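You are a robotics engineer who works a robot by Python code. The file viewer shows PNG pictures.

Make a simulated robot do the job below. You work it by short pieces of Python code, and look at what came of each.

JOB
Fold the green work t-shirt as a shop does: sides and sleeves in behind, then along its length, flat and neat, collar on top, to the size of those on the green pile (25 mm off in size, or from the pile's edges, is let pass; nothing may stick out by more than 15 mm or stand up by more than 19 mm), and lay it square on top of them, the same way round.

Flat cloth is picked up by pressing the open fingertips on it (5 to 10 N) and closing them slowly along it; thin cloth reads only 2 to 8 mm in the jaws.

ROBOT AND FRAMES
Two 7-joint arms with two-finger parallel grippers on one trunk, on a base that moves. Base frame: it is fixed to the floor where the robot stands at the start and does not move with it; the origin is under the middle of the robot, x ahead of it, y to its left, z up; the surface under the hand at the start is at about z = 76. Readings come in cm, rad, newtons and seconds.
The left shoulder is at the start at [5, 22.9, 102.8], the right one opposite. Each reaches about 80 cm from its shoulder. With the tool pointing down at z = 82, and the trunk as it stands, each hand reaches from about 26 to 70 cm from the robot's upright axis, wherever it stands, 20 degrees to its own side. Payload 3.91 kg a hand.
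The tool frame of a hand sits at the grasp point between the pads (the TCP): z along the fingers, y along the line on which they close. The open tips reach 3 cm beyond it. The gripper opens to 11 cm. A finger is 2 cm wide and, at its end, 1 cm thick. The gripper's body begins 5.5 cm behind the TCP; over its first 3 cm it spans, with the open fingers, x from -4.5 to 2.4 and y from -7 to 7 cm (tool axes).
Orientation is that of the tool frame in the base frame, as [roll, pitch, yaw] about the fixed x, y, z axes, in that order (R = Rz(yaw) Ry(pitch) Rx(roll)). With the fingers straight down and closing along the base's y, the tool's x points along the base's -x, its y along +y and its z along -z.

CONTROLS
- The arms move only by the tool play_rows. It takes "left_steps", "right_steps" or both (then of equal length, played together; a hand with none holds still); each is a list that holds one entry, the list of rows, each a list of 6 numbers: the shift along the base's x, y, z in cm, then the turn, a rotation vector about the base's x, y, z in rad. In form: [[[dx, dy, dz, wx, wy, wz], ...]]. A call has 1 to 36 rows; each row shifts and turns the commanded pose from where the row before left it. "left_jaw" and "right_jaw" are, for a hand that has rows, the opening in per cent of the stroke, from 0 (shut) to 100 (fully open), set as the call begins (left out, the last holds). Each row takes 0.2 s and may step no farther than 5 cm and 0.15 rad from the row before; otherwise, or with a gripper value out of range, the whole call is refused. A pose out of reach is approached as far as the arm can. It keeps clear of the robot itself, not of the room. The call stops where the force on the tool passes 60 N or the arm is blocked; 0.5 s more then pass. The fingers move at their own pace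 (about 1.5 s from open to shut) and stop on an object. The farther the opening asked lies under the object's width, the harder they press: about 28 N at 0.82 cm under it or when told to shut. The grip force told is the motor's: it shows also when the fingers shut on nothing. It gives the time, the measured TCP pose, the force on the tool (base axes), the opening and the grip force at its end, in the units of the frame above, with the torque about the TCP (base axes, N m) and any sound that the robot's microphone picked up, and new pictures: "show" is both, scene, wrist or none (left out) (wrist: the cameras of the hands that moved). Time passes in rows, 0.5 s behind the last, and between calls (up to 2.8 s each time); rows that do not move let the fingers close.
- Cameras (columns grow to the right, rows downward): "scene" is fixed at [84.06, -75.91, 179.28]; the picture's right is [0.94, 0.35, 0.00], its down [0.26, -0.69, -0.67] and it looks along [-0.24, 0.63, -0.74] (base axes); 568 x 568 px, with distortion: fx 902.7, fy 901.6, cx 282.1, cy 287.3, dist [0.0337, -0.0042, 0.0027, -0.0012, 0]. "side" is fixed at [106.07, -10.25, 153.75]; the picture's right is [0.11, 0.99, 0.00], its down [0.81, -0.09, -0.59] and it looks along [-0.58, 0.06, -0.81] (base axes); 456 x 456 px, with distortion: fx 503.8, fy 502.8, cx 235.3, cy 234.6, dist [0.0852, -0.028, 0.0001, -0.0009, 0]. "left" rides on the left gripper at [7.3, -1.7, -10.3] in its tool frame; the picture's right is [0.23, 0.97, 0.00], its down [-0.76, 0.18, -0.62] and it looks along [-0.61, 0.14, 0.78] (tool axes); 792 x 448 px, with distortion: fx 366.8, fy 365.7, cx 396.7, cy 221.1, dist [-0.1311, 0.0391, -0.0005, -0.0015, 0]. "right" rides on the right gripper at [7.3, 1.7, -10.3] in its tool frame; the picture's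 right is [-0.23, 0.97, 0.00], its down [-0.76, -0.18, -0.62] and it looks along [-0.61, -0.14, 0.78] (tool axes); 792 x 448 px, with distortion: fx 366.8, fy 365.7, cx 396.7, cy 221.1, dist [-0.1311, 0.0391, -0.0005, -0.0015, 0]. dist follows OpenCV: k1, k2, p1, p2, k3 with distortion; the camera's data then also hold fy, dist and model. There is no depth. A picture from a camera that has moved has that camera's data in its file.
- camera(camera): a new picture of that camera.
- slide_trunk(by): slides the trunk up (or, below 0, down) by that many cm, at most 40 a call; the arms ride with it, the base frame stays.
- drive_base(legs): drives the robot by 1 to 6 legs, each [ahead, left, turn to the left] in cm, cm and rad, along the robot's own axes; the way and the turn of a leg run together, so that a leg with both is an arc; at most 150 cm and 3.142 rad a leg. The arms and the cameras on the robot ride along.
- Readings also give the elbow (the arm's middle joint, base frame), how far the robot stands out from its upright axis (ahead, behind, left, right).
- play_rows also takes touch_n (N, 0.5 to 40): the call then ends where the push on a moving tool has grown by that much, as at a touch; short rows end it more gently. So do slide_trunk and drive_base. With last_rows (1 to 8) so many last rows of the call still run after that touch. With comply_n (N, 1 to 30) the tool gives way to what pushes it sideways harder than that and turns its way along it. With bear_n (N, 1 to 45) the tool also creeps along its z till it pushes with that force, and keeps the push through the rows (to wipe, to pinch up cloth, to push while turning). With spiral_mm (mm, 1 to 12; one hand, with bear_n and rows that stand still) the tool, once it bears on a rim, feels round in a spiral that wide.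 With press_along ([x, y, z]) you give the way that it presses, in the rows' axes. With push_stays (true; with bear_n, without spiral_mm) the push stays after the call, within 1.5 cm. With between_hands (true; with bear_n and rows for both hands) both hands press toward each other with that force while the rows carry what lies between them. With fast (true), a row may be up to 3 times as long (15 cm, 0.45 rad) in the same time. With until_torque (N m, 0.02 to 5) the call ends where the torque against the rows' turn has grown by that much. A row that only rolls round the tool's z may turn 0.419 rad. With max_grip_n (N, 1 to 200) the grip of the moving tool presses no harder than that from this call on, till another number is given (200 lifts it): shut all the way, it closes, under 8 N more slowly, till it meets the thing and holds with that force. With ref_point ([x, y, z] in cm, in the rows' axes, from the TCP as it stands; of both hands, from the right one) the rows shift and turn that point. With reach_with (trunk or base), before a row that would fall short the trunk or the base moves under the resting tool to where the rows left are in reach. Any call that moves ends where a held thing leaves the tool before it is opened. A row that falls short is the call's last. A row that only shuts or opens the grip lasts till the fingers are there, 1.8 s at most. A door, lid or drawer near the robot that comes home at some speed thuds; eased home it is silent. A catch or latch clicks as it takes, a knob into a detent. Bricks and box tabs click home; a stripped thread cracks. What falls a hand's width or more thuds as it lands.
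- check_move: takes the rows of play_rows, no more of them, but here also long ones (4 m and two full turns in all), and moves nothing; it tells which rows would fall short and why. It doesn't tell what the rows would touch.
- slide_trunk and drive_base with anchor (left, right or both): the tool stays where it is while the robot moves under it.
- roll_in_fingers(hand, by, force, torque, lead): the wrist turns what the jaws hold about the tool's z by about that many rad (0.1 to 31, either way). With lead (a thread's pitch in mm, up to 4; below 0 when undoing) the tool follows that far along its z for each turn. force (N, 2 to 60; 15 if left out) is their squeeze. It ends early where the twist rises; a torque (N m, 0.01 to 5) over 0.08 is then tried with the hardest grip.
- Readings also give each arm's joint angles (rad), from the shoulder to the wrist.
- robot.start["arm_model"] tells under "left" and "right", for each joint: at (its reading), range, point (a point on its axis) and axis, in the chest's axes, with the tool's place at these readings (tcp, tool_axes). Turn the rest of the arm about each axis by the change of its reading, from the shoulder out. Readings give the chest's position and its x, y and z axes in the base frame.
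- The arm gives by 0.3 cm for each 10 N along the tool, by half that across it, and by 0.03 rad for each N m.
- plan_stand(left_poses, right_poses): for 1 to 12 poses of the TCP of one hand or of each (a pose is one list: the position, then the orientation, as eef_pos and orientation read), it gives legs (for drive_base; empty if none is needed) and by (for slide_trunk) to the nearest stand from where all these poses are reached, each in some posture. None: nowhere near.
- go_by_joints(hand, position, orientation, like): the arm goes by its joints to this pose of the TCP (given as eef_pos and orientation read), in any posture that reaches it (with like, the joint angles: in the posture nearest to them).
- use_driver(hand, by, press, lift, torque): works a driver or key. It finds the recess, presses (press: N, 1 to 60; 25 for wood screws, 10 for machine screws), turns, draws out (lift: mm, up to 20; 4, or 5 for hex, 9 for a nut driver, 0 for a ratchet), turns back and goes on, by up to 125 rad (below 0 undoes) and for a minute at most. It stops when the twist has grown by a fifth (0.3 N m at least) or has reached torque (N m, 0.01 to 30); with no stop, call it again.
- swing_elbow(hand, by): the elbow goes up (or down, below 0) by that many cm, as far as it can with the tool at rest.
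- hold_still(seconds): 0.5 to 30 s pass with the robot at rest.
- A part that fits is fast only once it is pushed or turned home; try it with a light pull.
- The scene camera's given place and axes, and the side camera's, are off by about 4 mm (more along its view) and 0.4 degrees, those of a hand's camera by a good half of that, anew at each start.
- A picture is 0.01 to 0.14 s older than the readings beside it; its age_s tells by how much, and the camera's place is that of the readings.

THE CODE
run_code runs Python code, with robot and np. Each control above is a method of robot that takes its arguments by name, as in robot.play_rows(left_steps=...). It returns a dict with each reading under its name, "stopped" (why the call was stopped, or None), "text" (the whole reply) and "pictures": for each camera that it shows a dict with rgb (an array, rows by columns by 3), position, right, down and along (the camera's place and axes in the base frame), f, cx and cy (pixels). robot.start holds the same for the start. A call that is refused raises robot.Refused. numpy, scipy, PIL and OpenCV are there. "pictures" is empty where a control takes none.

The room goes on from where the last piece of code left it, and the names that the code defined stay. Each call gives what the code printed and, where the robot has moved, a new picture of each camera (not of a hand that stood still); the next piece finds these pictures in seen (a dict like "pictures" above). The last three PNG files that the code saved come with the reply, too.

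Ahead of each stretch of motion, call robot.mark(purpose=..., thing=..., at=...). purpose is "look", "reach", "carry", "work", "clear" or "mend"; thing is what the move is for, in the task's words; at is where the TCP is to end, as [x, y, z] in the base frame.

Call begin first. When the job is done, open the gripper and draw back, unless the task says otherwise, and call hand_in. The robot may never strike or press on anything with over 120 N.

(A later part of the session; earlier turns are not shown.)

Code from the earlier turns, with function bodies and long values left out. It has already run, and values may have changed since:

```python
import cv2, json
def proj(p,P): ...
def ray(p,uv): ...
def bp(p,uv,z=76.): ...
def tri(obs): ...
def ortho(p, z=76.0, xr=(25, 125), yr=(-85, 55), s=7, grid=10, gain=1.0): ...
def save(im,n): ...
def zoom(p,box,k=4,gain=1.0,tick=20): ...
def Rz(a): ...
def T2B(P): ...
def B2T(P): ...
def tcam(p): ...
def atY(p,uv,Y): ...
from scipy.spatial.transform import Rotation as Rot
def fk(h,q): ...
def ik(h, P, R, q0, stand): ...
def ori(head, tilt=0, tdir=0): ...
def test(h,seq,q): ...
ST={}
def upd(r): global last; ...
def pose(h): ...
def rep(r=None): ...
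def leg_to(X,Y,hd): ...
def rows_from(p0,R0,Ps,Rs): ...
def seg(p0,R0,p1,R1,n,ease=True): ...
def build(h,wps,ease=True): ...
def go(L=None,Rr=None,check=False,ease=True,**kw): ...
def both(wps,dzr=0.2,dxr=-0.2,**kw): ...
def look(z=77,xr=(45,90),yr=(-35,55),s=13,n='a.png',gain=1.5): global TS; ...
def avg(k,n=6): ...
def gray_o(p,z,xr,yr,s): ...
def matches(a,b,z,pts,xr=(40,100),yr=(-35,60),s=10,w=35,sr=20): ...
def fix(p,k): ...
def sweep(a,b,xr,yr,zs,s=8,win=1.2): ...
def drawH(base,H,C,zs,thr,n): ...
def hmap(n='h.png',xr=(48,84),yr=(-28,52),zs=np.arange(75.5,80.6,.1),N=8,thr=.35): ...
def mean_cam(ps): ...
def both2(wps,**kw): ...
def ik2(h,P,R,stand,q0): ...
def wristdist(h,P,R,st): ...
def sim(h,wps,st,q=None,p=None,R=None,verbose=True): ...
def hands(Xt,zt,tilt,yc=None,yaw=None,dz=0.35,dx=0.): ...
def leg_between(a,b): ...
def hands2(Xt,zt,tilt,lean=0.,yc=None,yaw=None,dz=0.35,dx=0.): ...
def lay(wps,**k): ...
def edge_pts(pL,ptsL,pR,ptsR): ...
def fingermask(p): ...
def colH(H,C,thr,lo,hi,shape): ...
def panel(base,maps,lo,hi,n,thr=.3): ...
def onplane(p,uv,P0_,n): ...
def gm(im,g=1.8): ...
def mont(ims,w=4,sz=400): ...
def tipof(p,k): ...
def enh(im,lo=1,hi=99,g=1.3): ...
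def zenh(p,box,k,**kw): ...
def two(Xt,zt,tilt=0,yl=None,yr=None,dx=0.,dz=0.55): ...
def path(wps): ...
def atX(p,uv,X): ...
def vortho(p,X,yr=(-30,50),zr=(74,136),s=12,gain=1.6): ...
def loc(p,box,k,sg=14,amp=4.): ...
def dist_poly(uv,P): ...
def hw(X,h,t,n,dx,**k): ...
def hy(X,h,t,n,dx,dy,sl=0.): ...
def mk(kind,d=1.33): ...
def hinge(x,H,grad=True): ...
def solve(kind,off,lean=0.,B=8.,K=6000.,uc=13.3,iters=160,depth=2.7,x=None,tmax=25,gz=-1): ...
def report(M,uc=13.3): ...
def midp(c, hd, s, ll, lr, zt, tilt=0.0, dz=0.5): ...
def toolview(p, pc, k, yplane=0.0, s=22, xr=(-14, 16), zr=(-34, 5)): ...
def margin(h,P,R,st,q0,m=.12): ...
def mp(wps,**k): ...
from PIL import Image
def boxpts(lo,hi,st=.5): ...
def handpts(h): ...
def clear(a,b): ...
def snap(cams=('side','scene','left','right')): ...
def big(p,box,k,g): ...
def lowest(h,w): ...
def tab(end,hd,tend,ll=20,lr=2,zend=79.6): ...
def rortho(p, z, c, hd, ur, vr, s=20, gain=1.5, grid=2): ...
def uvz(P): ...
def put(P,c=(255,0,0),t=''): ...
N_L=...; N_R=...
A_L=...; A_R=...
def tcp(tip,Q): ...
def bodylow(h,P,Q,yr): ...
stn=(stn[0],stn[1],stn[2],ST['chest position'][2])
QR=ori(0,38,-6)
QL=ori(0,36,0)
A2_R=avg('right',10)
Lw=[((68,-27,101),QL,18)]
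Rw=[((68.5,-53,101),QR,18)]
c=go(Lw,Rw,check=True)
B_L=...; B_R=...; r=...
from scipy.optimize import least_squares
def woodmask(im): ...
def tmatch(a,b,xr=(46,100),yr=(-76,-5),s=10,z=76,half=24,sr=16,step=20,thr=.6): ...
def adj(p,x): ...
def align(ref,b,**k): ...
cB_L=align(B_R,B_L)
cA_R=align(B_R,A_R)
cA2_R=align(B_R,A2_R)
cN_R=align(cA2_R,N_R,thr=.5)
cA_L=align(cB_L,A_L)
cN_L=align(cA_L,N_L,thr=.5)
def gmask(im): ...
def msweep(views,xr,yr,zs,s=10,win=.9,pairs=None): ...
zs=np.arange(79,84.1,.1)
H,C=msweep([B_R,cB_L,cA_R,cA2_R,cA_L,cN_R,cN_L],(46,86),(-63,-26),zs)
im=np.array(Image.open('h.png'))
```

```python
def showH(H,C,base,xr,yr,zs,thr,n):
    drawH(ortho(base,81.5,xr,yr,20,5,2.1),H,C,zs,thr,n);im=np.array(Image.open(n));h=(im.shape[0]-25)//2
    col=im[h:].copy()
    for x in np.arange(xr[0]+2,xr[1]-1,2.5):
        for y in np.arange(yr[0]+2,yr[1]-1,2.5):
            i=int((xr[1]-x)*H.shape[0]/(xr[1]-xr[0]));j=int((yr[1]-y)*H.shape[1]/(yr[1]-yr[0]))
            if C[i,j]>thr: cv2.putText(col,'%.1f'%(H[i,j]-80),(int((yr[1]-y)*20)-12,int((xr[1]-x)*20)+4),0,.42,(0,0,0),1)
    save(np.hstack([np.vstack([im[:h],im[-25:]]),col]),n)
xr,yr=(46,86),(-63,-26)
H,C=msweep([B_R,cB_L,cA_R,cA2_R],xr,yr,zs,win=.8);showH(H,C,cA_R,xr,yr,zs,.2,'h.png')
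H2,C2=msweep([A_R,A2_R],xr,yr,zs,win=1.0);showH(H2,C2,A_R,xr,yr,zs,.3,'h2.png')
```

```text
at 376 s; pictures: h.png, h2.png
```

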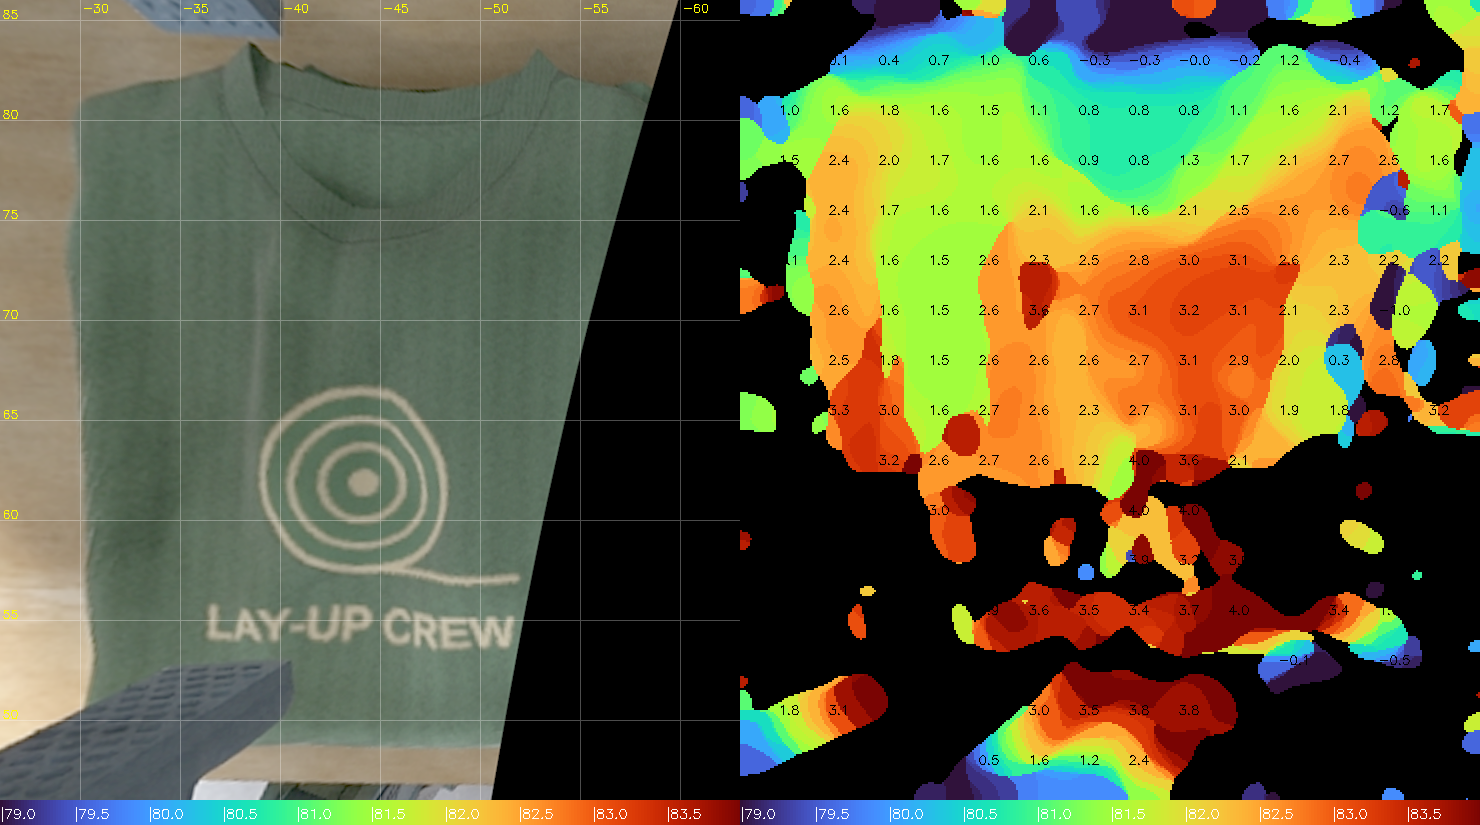

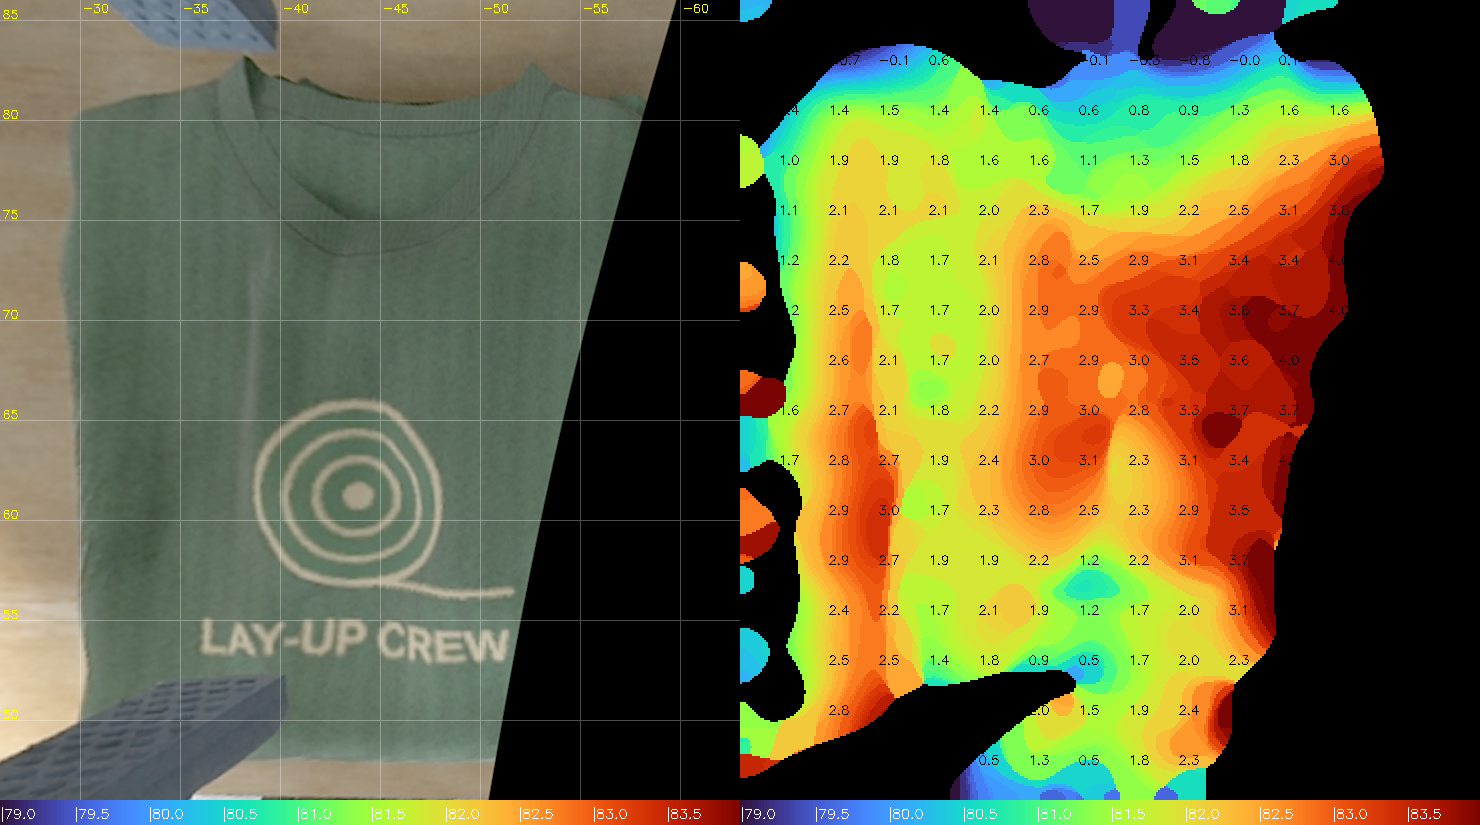

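```python
Rw=[(tcp((75,-61.5,91),QR),QR,5),(tcp((77.3,-64.1,84.5),QR),QR,4),(tcp((78,-64.3,80.1),QR),QR,4)]
c=go(None,Rw,check=True)
print(bodylow('right',tcp((78,-61,80.1),QR),QR,(-59,-30)))
if 'every row is in reach' in c['text']:
    robot.mark(purpose="mend",thing="green work t-shirt (pat the right shoulder edge in flush with the pile)",at=T2B(tcp((78,-61.1,80.1),QR)).tolist())
    r=go(None,Rw,right_jaw=30)
    P1=avg('right',8);P1L=avg('left',8)
    save(np.vstack([gm(P1['rgb'],2.2),gm(P1L['rgb'],1.8)]),'h.png')
    save(ortho(P1,81.3,(68,86),(-68,-48),40,2,2.3),'o.png');print(P1['position'])
```

```text
every row is in reach
(np.float64(83.6), np.float64(83.6))
stopped: None  t 378.5
left T [ 68.   -26.98 100.99] z [ 0.58  0.   -0.81] x [ 0.81 -0.    0.58] F [-0.36 -0.61  0.6 ] w 11.0 gf 0.0 elb [ 61.   3. 115.] q [ 1.51 -0.04 -1.52  1.44 -2.25  1.73  1.72]
right T [ 76.12 -64.03  82.4 ] z [ 0.61 -0.06 -0.79] x [0.79 0.02 0.61] F [-0.41 -0.42  0.2 ] w 3.36 gf 0.0 elb [ 39. -50. 107.] q [ 1.16  0.53 -1.3   0.44 -1.46  0.67 -0.6 ]
base T [20.98 -5.29] head -17.7 chest [19.17, -10.25, 117.0] out [74.0, 30.0, 30.0, 46.0]
[ 75.59 -64.93  95.02]
at 379 s; pictures: scene, right, side, h.png, o.png
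```

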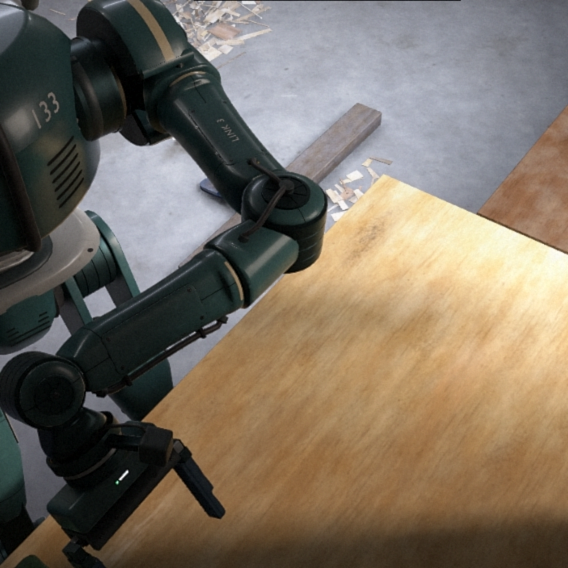

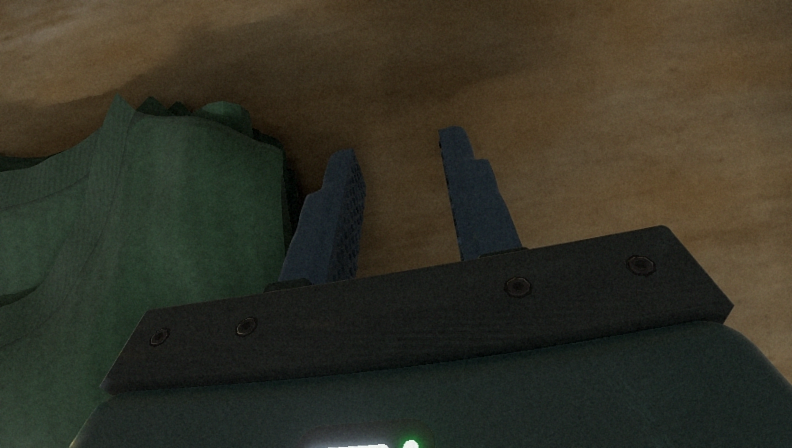

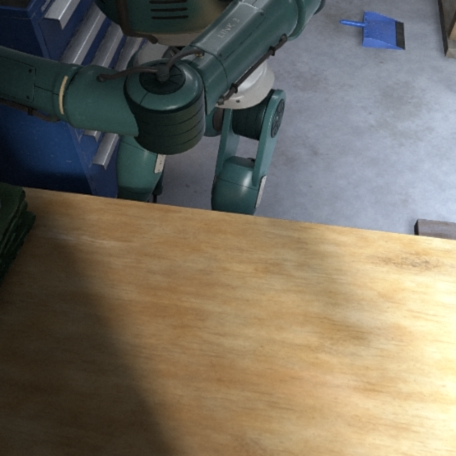

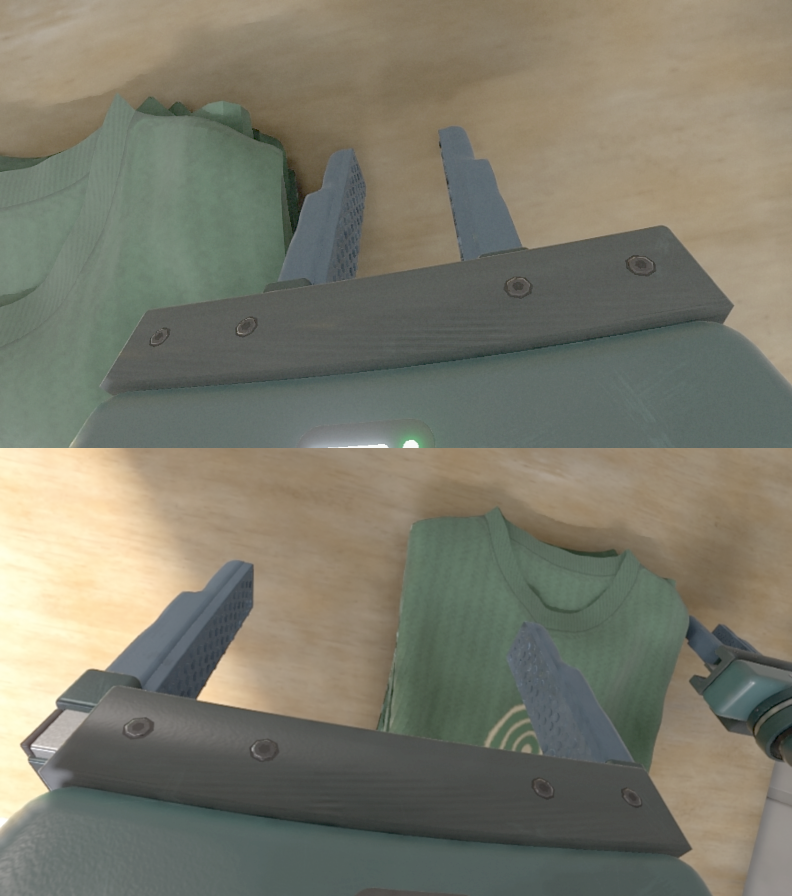

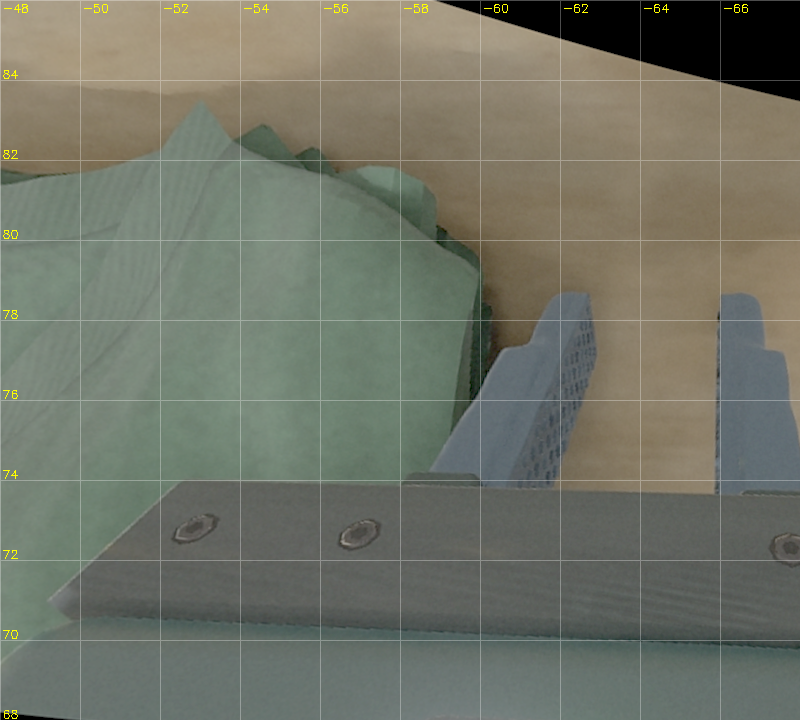

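```python
p,Q=pose('right')
r=go(None,[(p+np.array([0,3.0,.1]),QR,7)],touch_n=4)
P2=avg('right',8);P2L=avg('left',8)
save(np.vstack([gm(P2['rgb'],2.2),gm(P2L['rgb'],1.8)]),'h.png')
save(np.hstack([ortho(P2,81.8,(68,86),(-68,-48),40,2,2.3),ortho(P2L,81.8,(68,86),(-64,-44),40,2,1.9)]),'o.png');print(P2['position'])
```

```text
stopped: None  t 380.4
left T [ 67.99 -26.99 100.99] z [ 0.58  0.   -0.81] x [ 0.81 -0.    0.58] F [-0.55 -0.66  0.9 ] w 11.0 gf 0.0 elb [ 61.   3. 115.] q [ 1.51 -0.04 -1.52  1.44 -2.25  1.73  1.72]
right T [ 76.13 -61.12  82.54] z [ 0.61 -0.07 -0.79] x [0.79 0.02 0.61] F [ 0.28 -1.48  0.3 ] w 3.32 gf 0.0 elb [ 37. -52. 107.] q [ 1.16  0.62 -1.42  0.71 -1.6   0.6  -0.3 ]
base T [20.98 -5.29] head -17.7 chest [19.16, -10.26, 117.0] out [73.0, 30.0, 30.0, 45.0]
[ 75.52 -61.85  95.15]
at 381 s; pictures: scene, right, side, h.png, o.png
```

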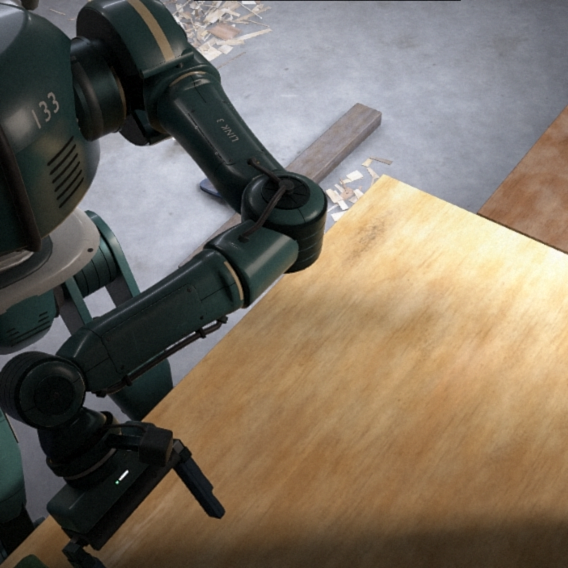

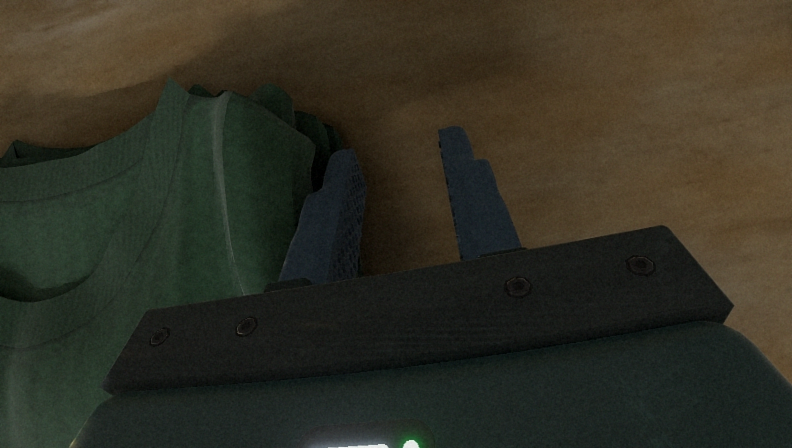

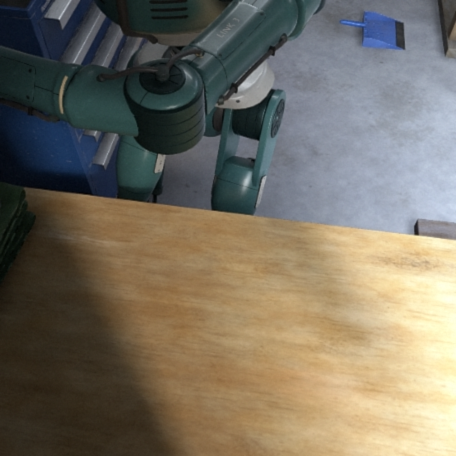

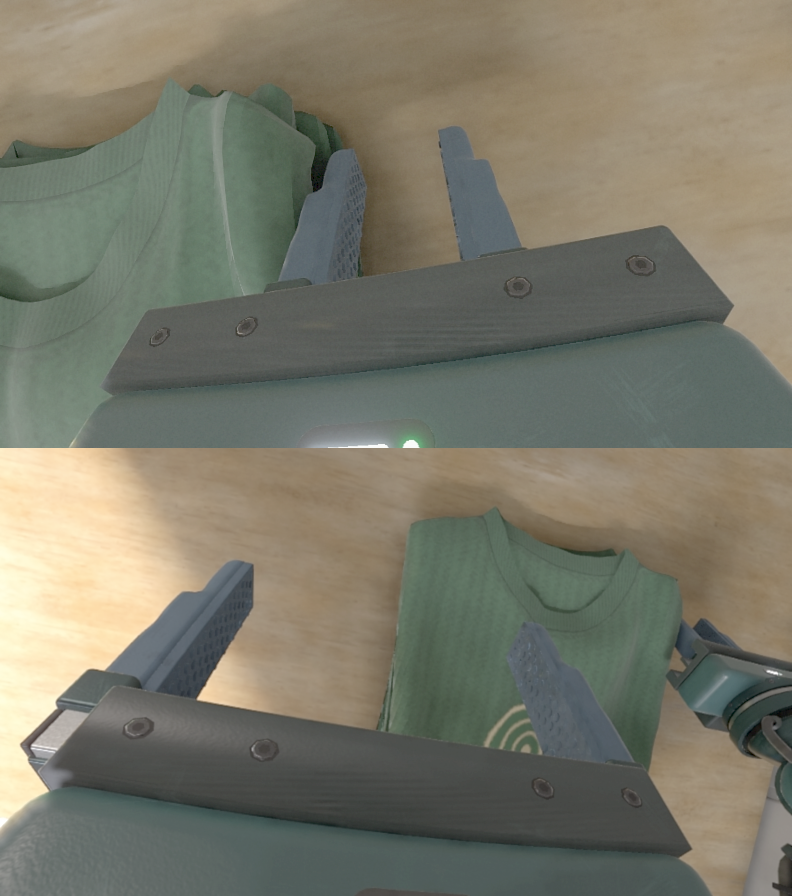

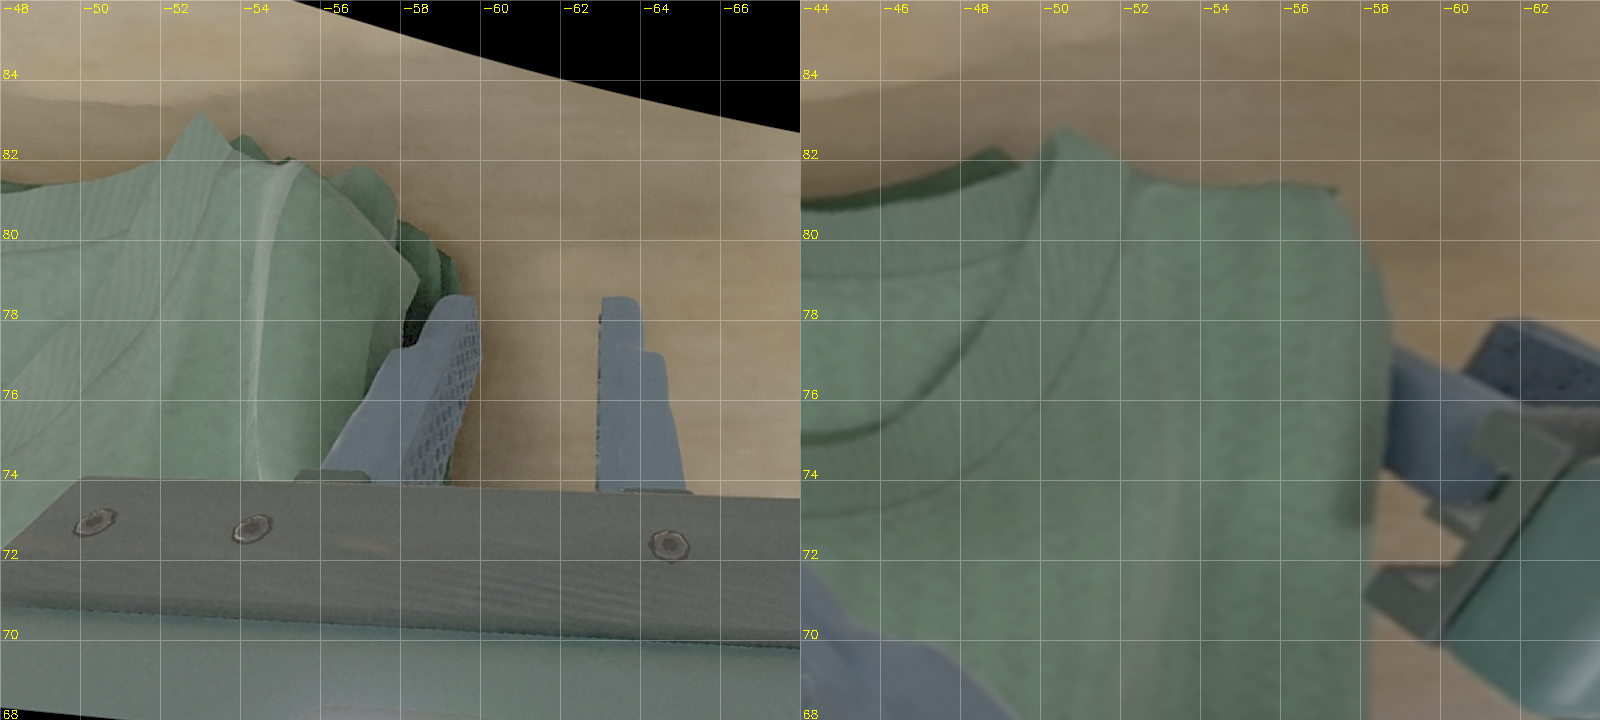

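```python
p,Q=pose('right')
r=go(None,[(p+np.array([0,-2.6,.3]),QR,4)])
P3=avg('right',8);P3L=avg('left',8)
save(np.hstack([ortho(P1,81.8,(72,86),(-63,-48),36,2,2.3),ortho(P3,81.8,(72,86),(-63,-48),36,2,2.3)]),'o.png');print(P3['position'])
save(np.hstack([ortho(v,81.8,(60,86),(-63,-26),16,2,1.9) for v in (P1L,P2L,P3L)]),'h.png')
def shift(a,b,box):
    x0,y0,x1,y1=box;f=lambda p:np.log(p['rgb'][y0:y1,x0:x1].astype(np.float32).mean(2)+5)
    w=cv2.createHanningWindow((x1-x0,y1-y0),cv2.CV_32F);return np.round(cv2.phaseCorrelate(f(a),f(b),w)[0],2)
for nm,bx in (('table',(150,20,240,100)),('L corner',(390,55,440,105)),('L peak',(470,45,525,95)),('pile L',(365,215,410,275)),('R peak',(600,85,650,135))):
    print(nm,shift(P1L,P2L,bx),shift(P1L,P3L,bx))
```

```text
stopped: None  t 382.0
left T [ 67.99 -26.98 100.99] z [ 0.58  0.   -0.81] x [ 0.81 -0.    0.58] F [-0.45 -0.64  1.2 ] w 11.0 gf 0.1 elb [ 61.   3. 115.] q [ 1.51 -0.04 -1.52  1.44 -2.25  1.73  1.72]
right T [ 76.1  -63.67  82.82] z [ 0.61 -0.06 -0.79] x [0.79 0.02 0.61] F [-0.36 -0.2   0.2 ] w 3.36 gf 0.0 elb [ 39. -50. 107.] q [ 1.17  0.56 -1.33  0.51 -1.48  0.66 -0.54]
base T [20.98 -5.29] head -17.7 chest [19.16, -10.24, 117.0] out [74.0, 30.0, 30.0, 46.0]
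[ 75.56 -64.56  95.45]
table [-0.06 -0.08] [-0.09 -0.03]
L corner [-1.25  0.18] [-1.02  0.22]
L peak [-1.29 -0.  ] [-1.02 -0.1 ]
pile L [ 0.28 -0.09] [0.3  0.02]
R peak [-1.1  -0.37] [-1.46 -0.17]
at 382 s; pictures: scene, right, side, o.png, h.png
```

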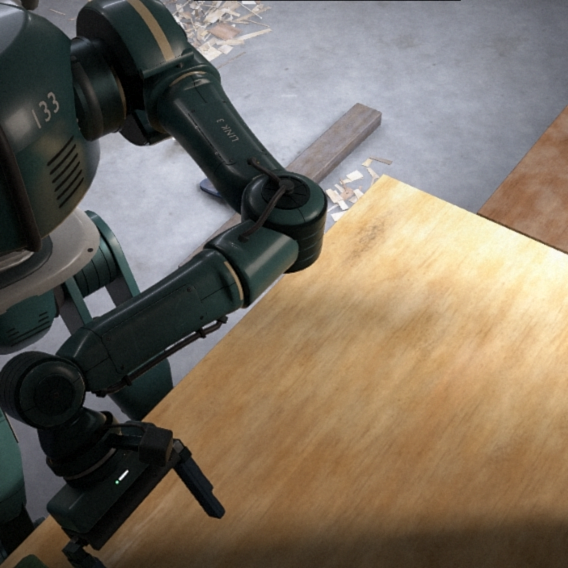

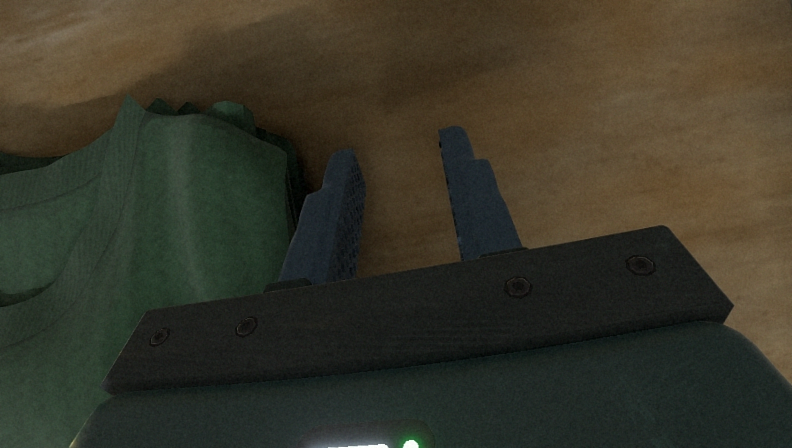

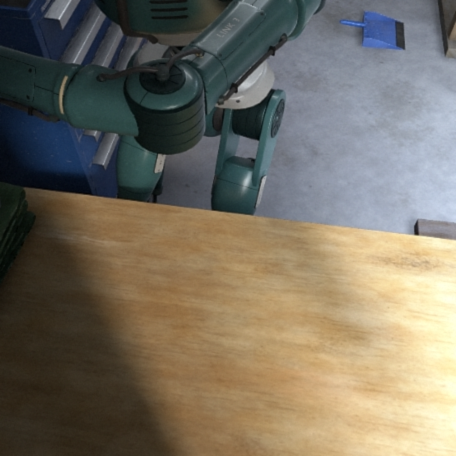

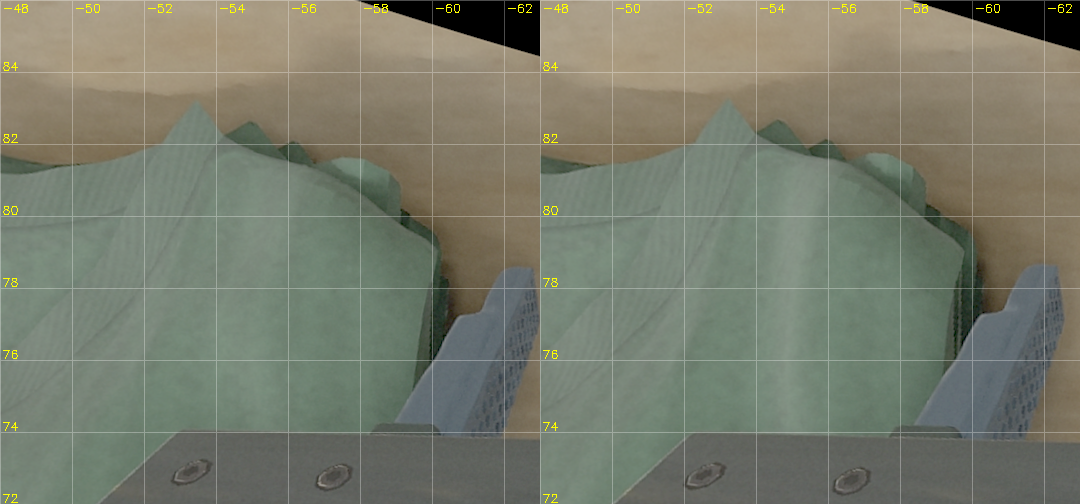

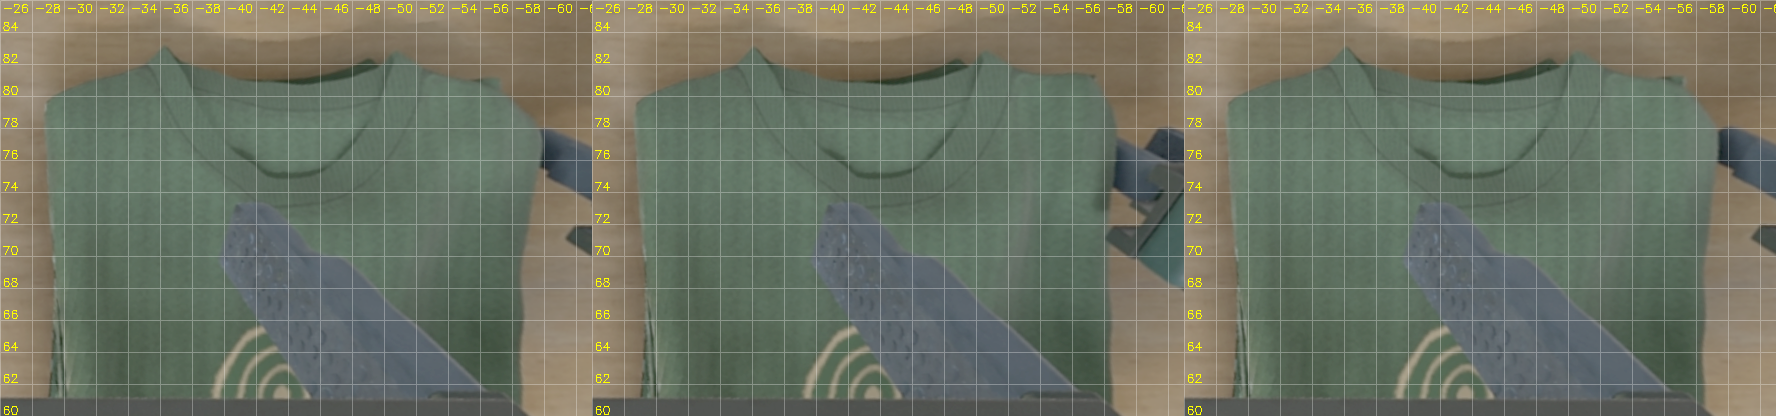

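```python
Lw=[(tcp((75,-25.5,91),QL),QL,5),(tcp((77,-24.8,84.5),QL),QL,4),(tcp((77.6,-24.8,80.5),QL),QL,4)]
c=go(Lw+[(tcp((77.6,-29.4,80.6),QL),QL,4)],None,check=True)
print(bodylow('left',tcp((77.6,-29.3,80.6),QL),QL,(-59,-29)))
if 'every row is in reach' in c['text']:
    robot.mark(purpose="mend",thing="green work t-shirt (pat both shoulder edges in flush with the pile)",at=T2B(tcp((77.6,-29.3,80.6),QL)).tolist())
    r=go(Lw,None,left_jaw=30)
    Q1L=avg('left',8);Q1R=avg('right',8)
    save(np.vstack([gm(Q1L['rgb'],1.9),gm(Q1R['rgb'],2.2)]),'h.png')
    save(np.hstack([ortho(Q1L,81.2,(70,86),(-40,-22),36,2,2.0),ortho(Q1R,81.8,(70,86),(-66,-48),36,2,2.3)]),'o.png');print(Q1L['position'])
```

```text
every row is in reach
(np.float64(84.8), np.float64(84.8))
stopped: None  t 385.0
left T [ 75.88 -24.86  82.89] z [ 0.59  0.   -0.81] x [0.81 0.   0.59] F [-0.39 -0.1   0.9 ] w 3.28 gf 0.0 elb [ 60.   4. 107.] q [ 1.24 -0.03 -1.71  1.07 -2.47  1.3   1.65]
right T [ 76.1  -63.67  82.83] z [ 0.61 -0.06 -0.79] x [0.79 0.02 0.61] F [-0.27 -0.17  0.2 ] w 3.36 gf 0.0 elb [ 39. -50. 107.] q [ 1.17  0.56 -1.33  0.51 -1.48  0.66 -0.54]
base T [20.98 -5.29] head -17.7 chest [19.17, -10.24, 117.0] out [74.0, 30.0, 30.0, 46.0]
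[ 75.7  -23.24  95.46]
at 385 s; pictures: scene, left, side, h.png, o.png
```

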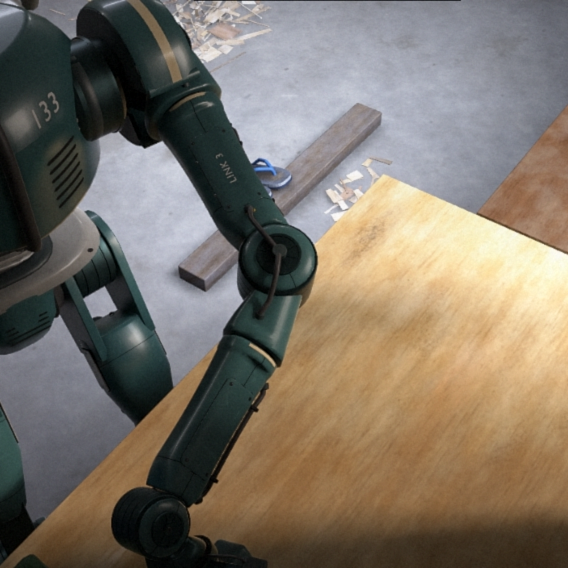

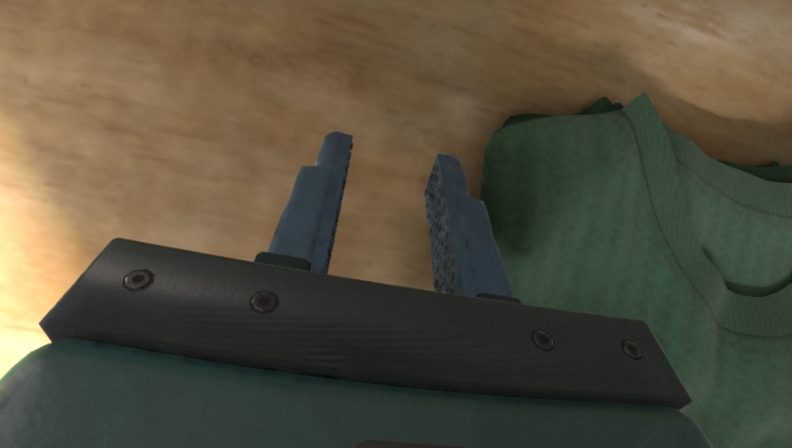

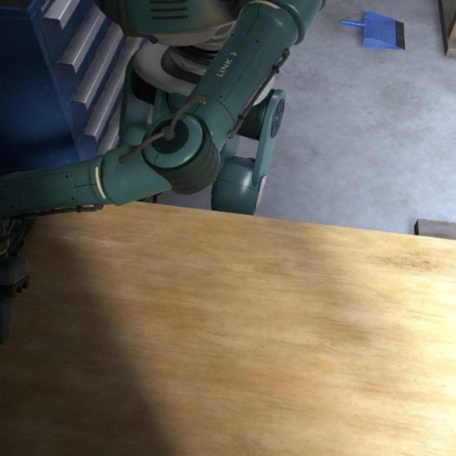

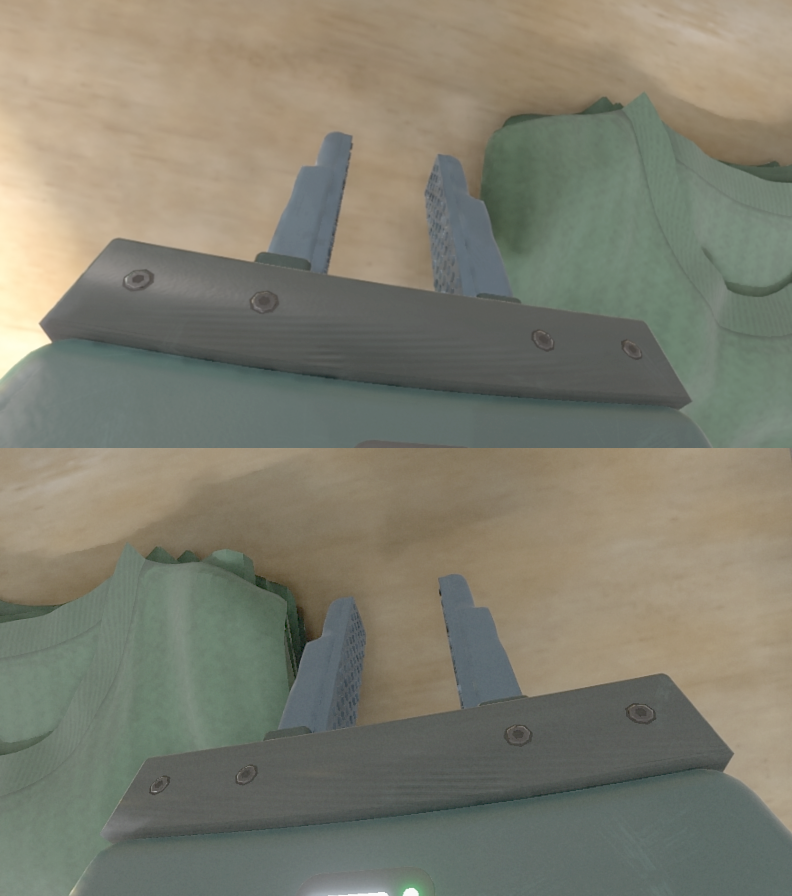

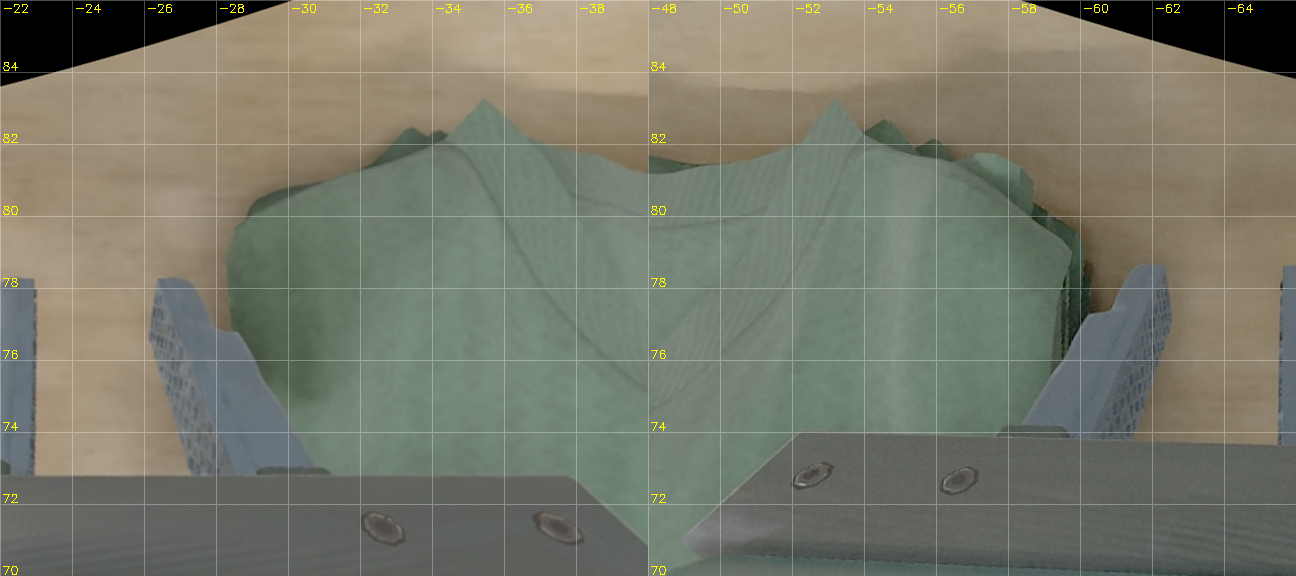

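```python
Lw=[(tcp((77.7,-25.2,79.6),QL),QL,2),(tcp((77.7,-26.7,79.7),QL),QL,3),(tcp((77.6,-27.9,80.4),QL),QL,3),(tcp((77.6,-29.2,80.7),QL),QL,3)]
Rw=[(tcp((77.8,-63.5,80.4),QR),QR,2),(tcp((77.7,-62.2,80.5),QR),QR,3),(tcp((77.6,-61.1,80.7),QR),QR,3),(tcp((77.6,-59.9,80.8),QR),QR,3)]
c=go(Lw,Rw,check=True)
def near():
    a=avg('left',8);b=avg('right',8)
    save(np.vstack([gm(a['rgb'],1.9),gm(b['rgb'],2.2)]),'h.png')
    save(np.hstack([ortho(a,81.2,(70,86),(-44,-24),36,2,2.0),ortho(b,81.8,(70,86),(-64,-44),36,2,2.3)]),'o.png');print(a['position'],b['position']);return a,b
if 'every row is in reach' in c['text']:
    r=go(Lw,Rw,touch_n=4)
    Q2L,Q2R=near()
```

```text
every row is in reach
stopped: stopped in row 11 (right hand): the force on the tool changed by as much as was asked; the commanded pose now lies on the row's line, as far along as the tool got  t 388.0
left T [ 75.85 -28.95  83.15] z [ 0.59 -0.   -0.81] x [0.81 0.   0.59] F [-0.6  -0.47  1.2 ] w 3.28 gf 0.0 elb [ 57.  -1. 107.] q [ 1.23 -0.2  -1.69  0.82 -2.44  1.25  1.58]
right T [ 75.77 -59.93  83.14] z [ 0.61 -0.07 -0.79] x [0.79 0.03 0.61] F [-0.34 -0.29  0.2 ] w 3.34 gf 0.1 elb [ 36. -52. 107.] q [ 1.17  0.67 -1.45  0.82 -1.67  0.6  -0.18]
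base T [20.98 -5.28] head -17.7 chest [19.16, -10.25, 117.0] out [72.0, 30.0, 30.0, 46.0]
[ 75.74 -27.32  95.73] [ 75.17 -60.72  95.78]
at 396 s; pictures: scene, right, left, side, h.png, o.png
```

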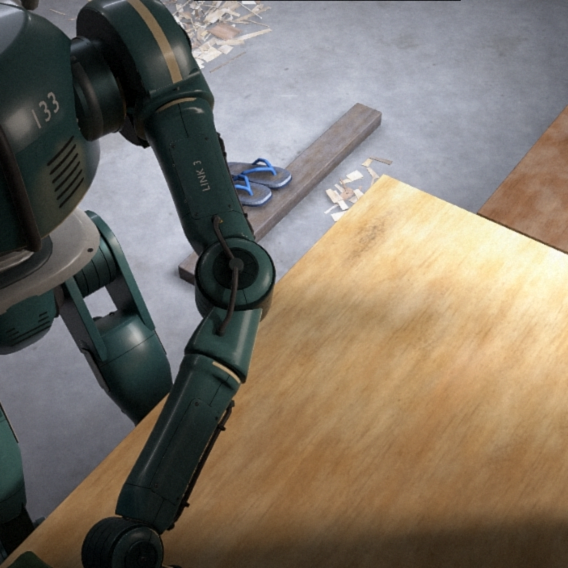

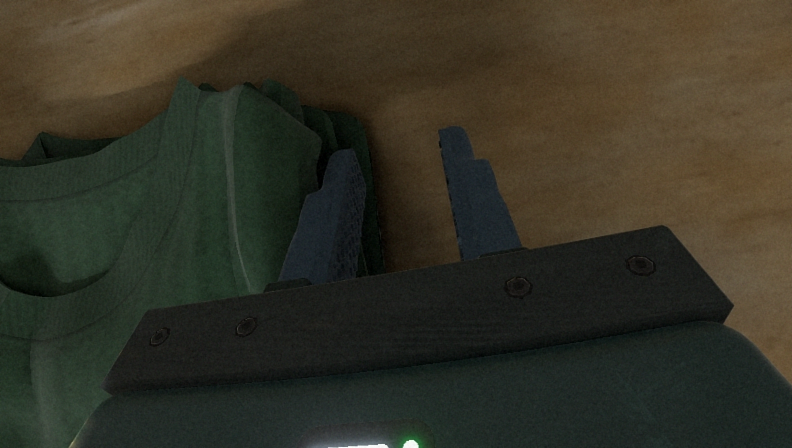

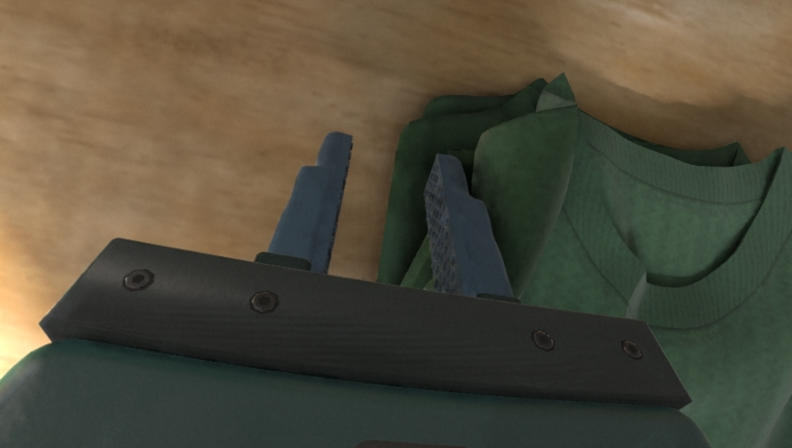

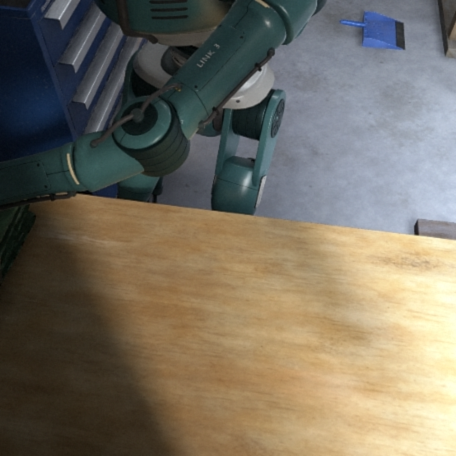

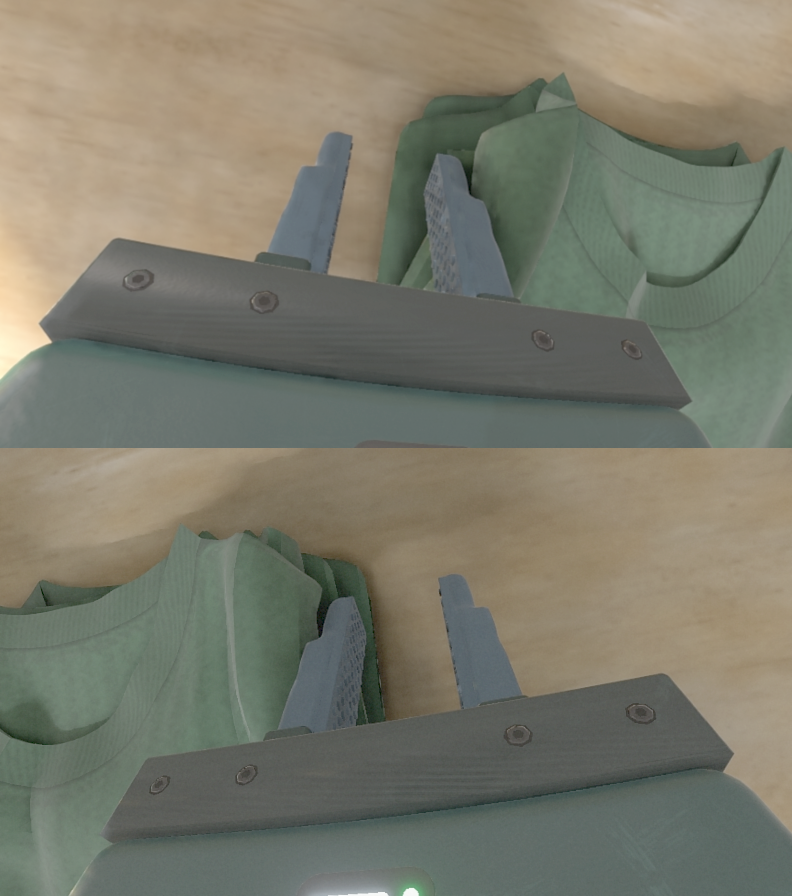

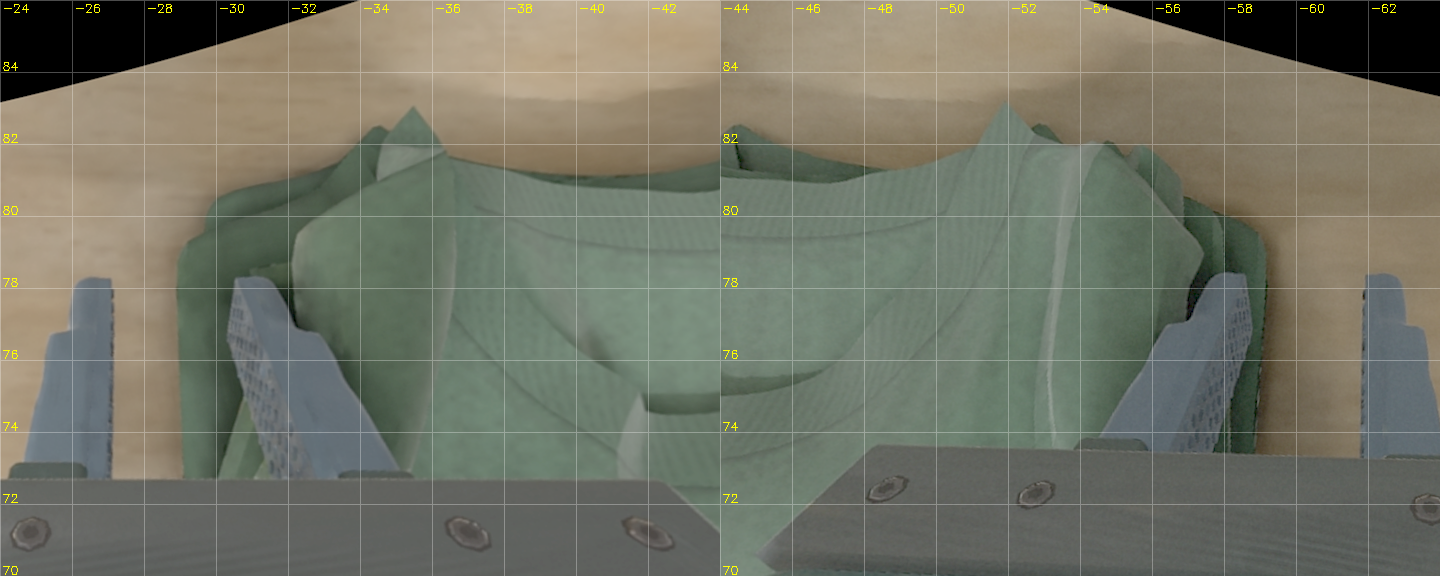

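```python
Lw=[(tcp((77.4,-27.2,80.9),QL),QL,3),(tcp((77.2,-24.8,81.6),QL),QL,3)]
Rw=[(tcp((77.4,-61.7,81.0),QR),QR,3),(tcp((77.2,-63.8,81.6),QR),QR,3)]
robot.mark(purpose="clear",thing="green work t-shirt",at=T2B(Rw[-1][0]).tolist())
r=go(Lw,Rw)
Q3L,Q3R=near()
```

```text
stopped: None  t 398.3
left T [ 75.42 -24.83  84.  ] z [ 0.59  0.   -0.81] x [ 0.81 -0.    0.59] F [-0.33 -0.71  1.3 ] w 3.28 gf 0.1 elb [ 60.   4. 107.] q [ 1.25 -0.02 -1.7   1.12 -2.46  1.33  1.66]
right T [ 75.42 -63.59  83.94] z [ 0.61 -0.06 -0.79] x [0.79 0.02 0.61] F [-0.24 -0.27  0.  ] w 3.36 gf 0.0 elb [ 37. -52. 107.] q [ 1.17  0.64 -1.36  0.65 -1.53  0.65 -0.43]
base T [20.98 -5.29] head -17.7 chest [19.17, -10.24, 117.0] out [73.0, 30.0, 30.0, 46.0]
[ 75.2  -23.2   96.61] [ 74.8  -64.41  96.57]
at 398 s; pictures: scene, right, left, side, h.png, o.png
```

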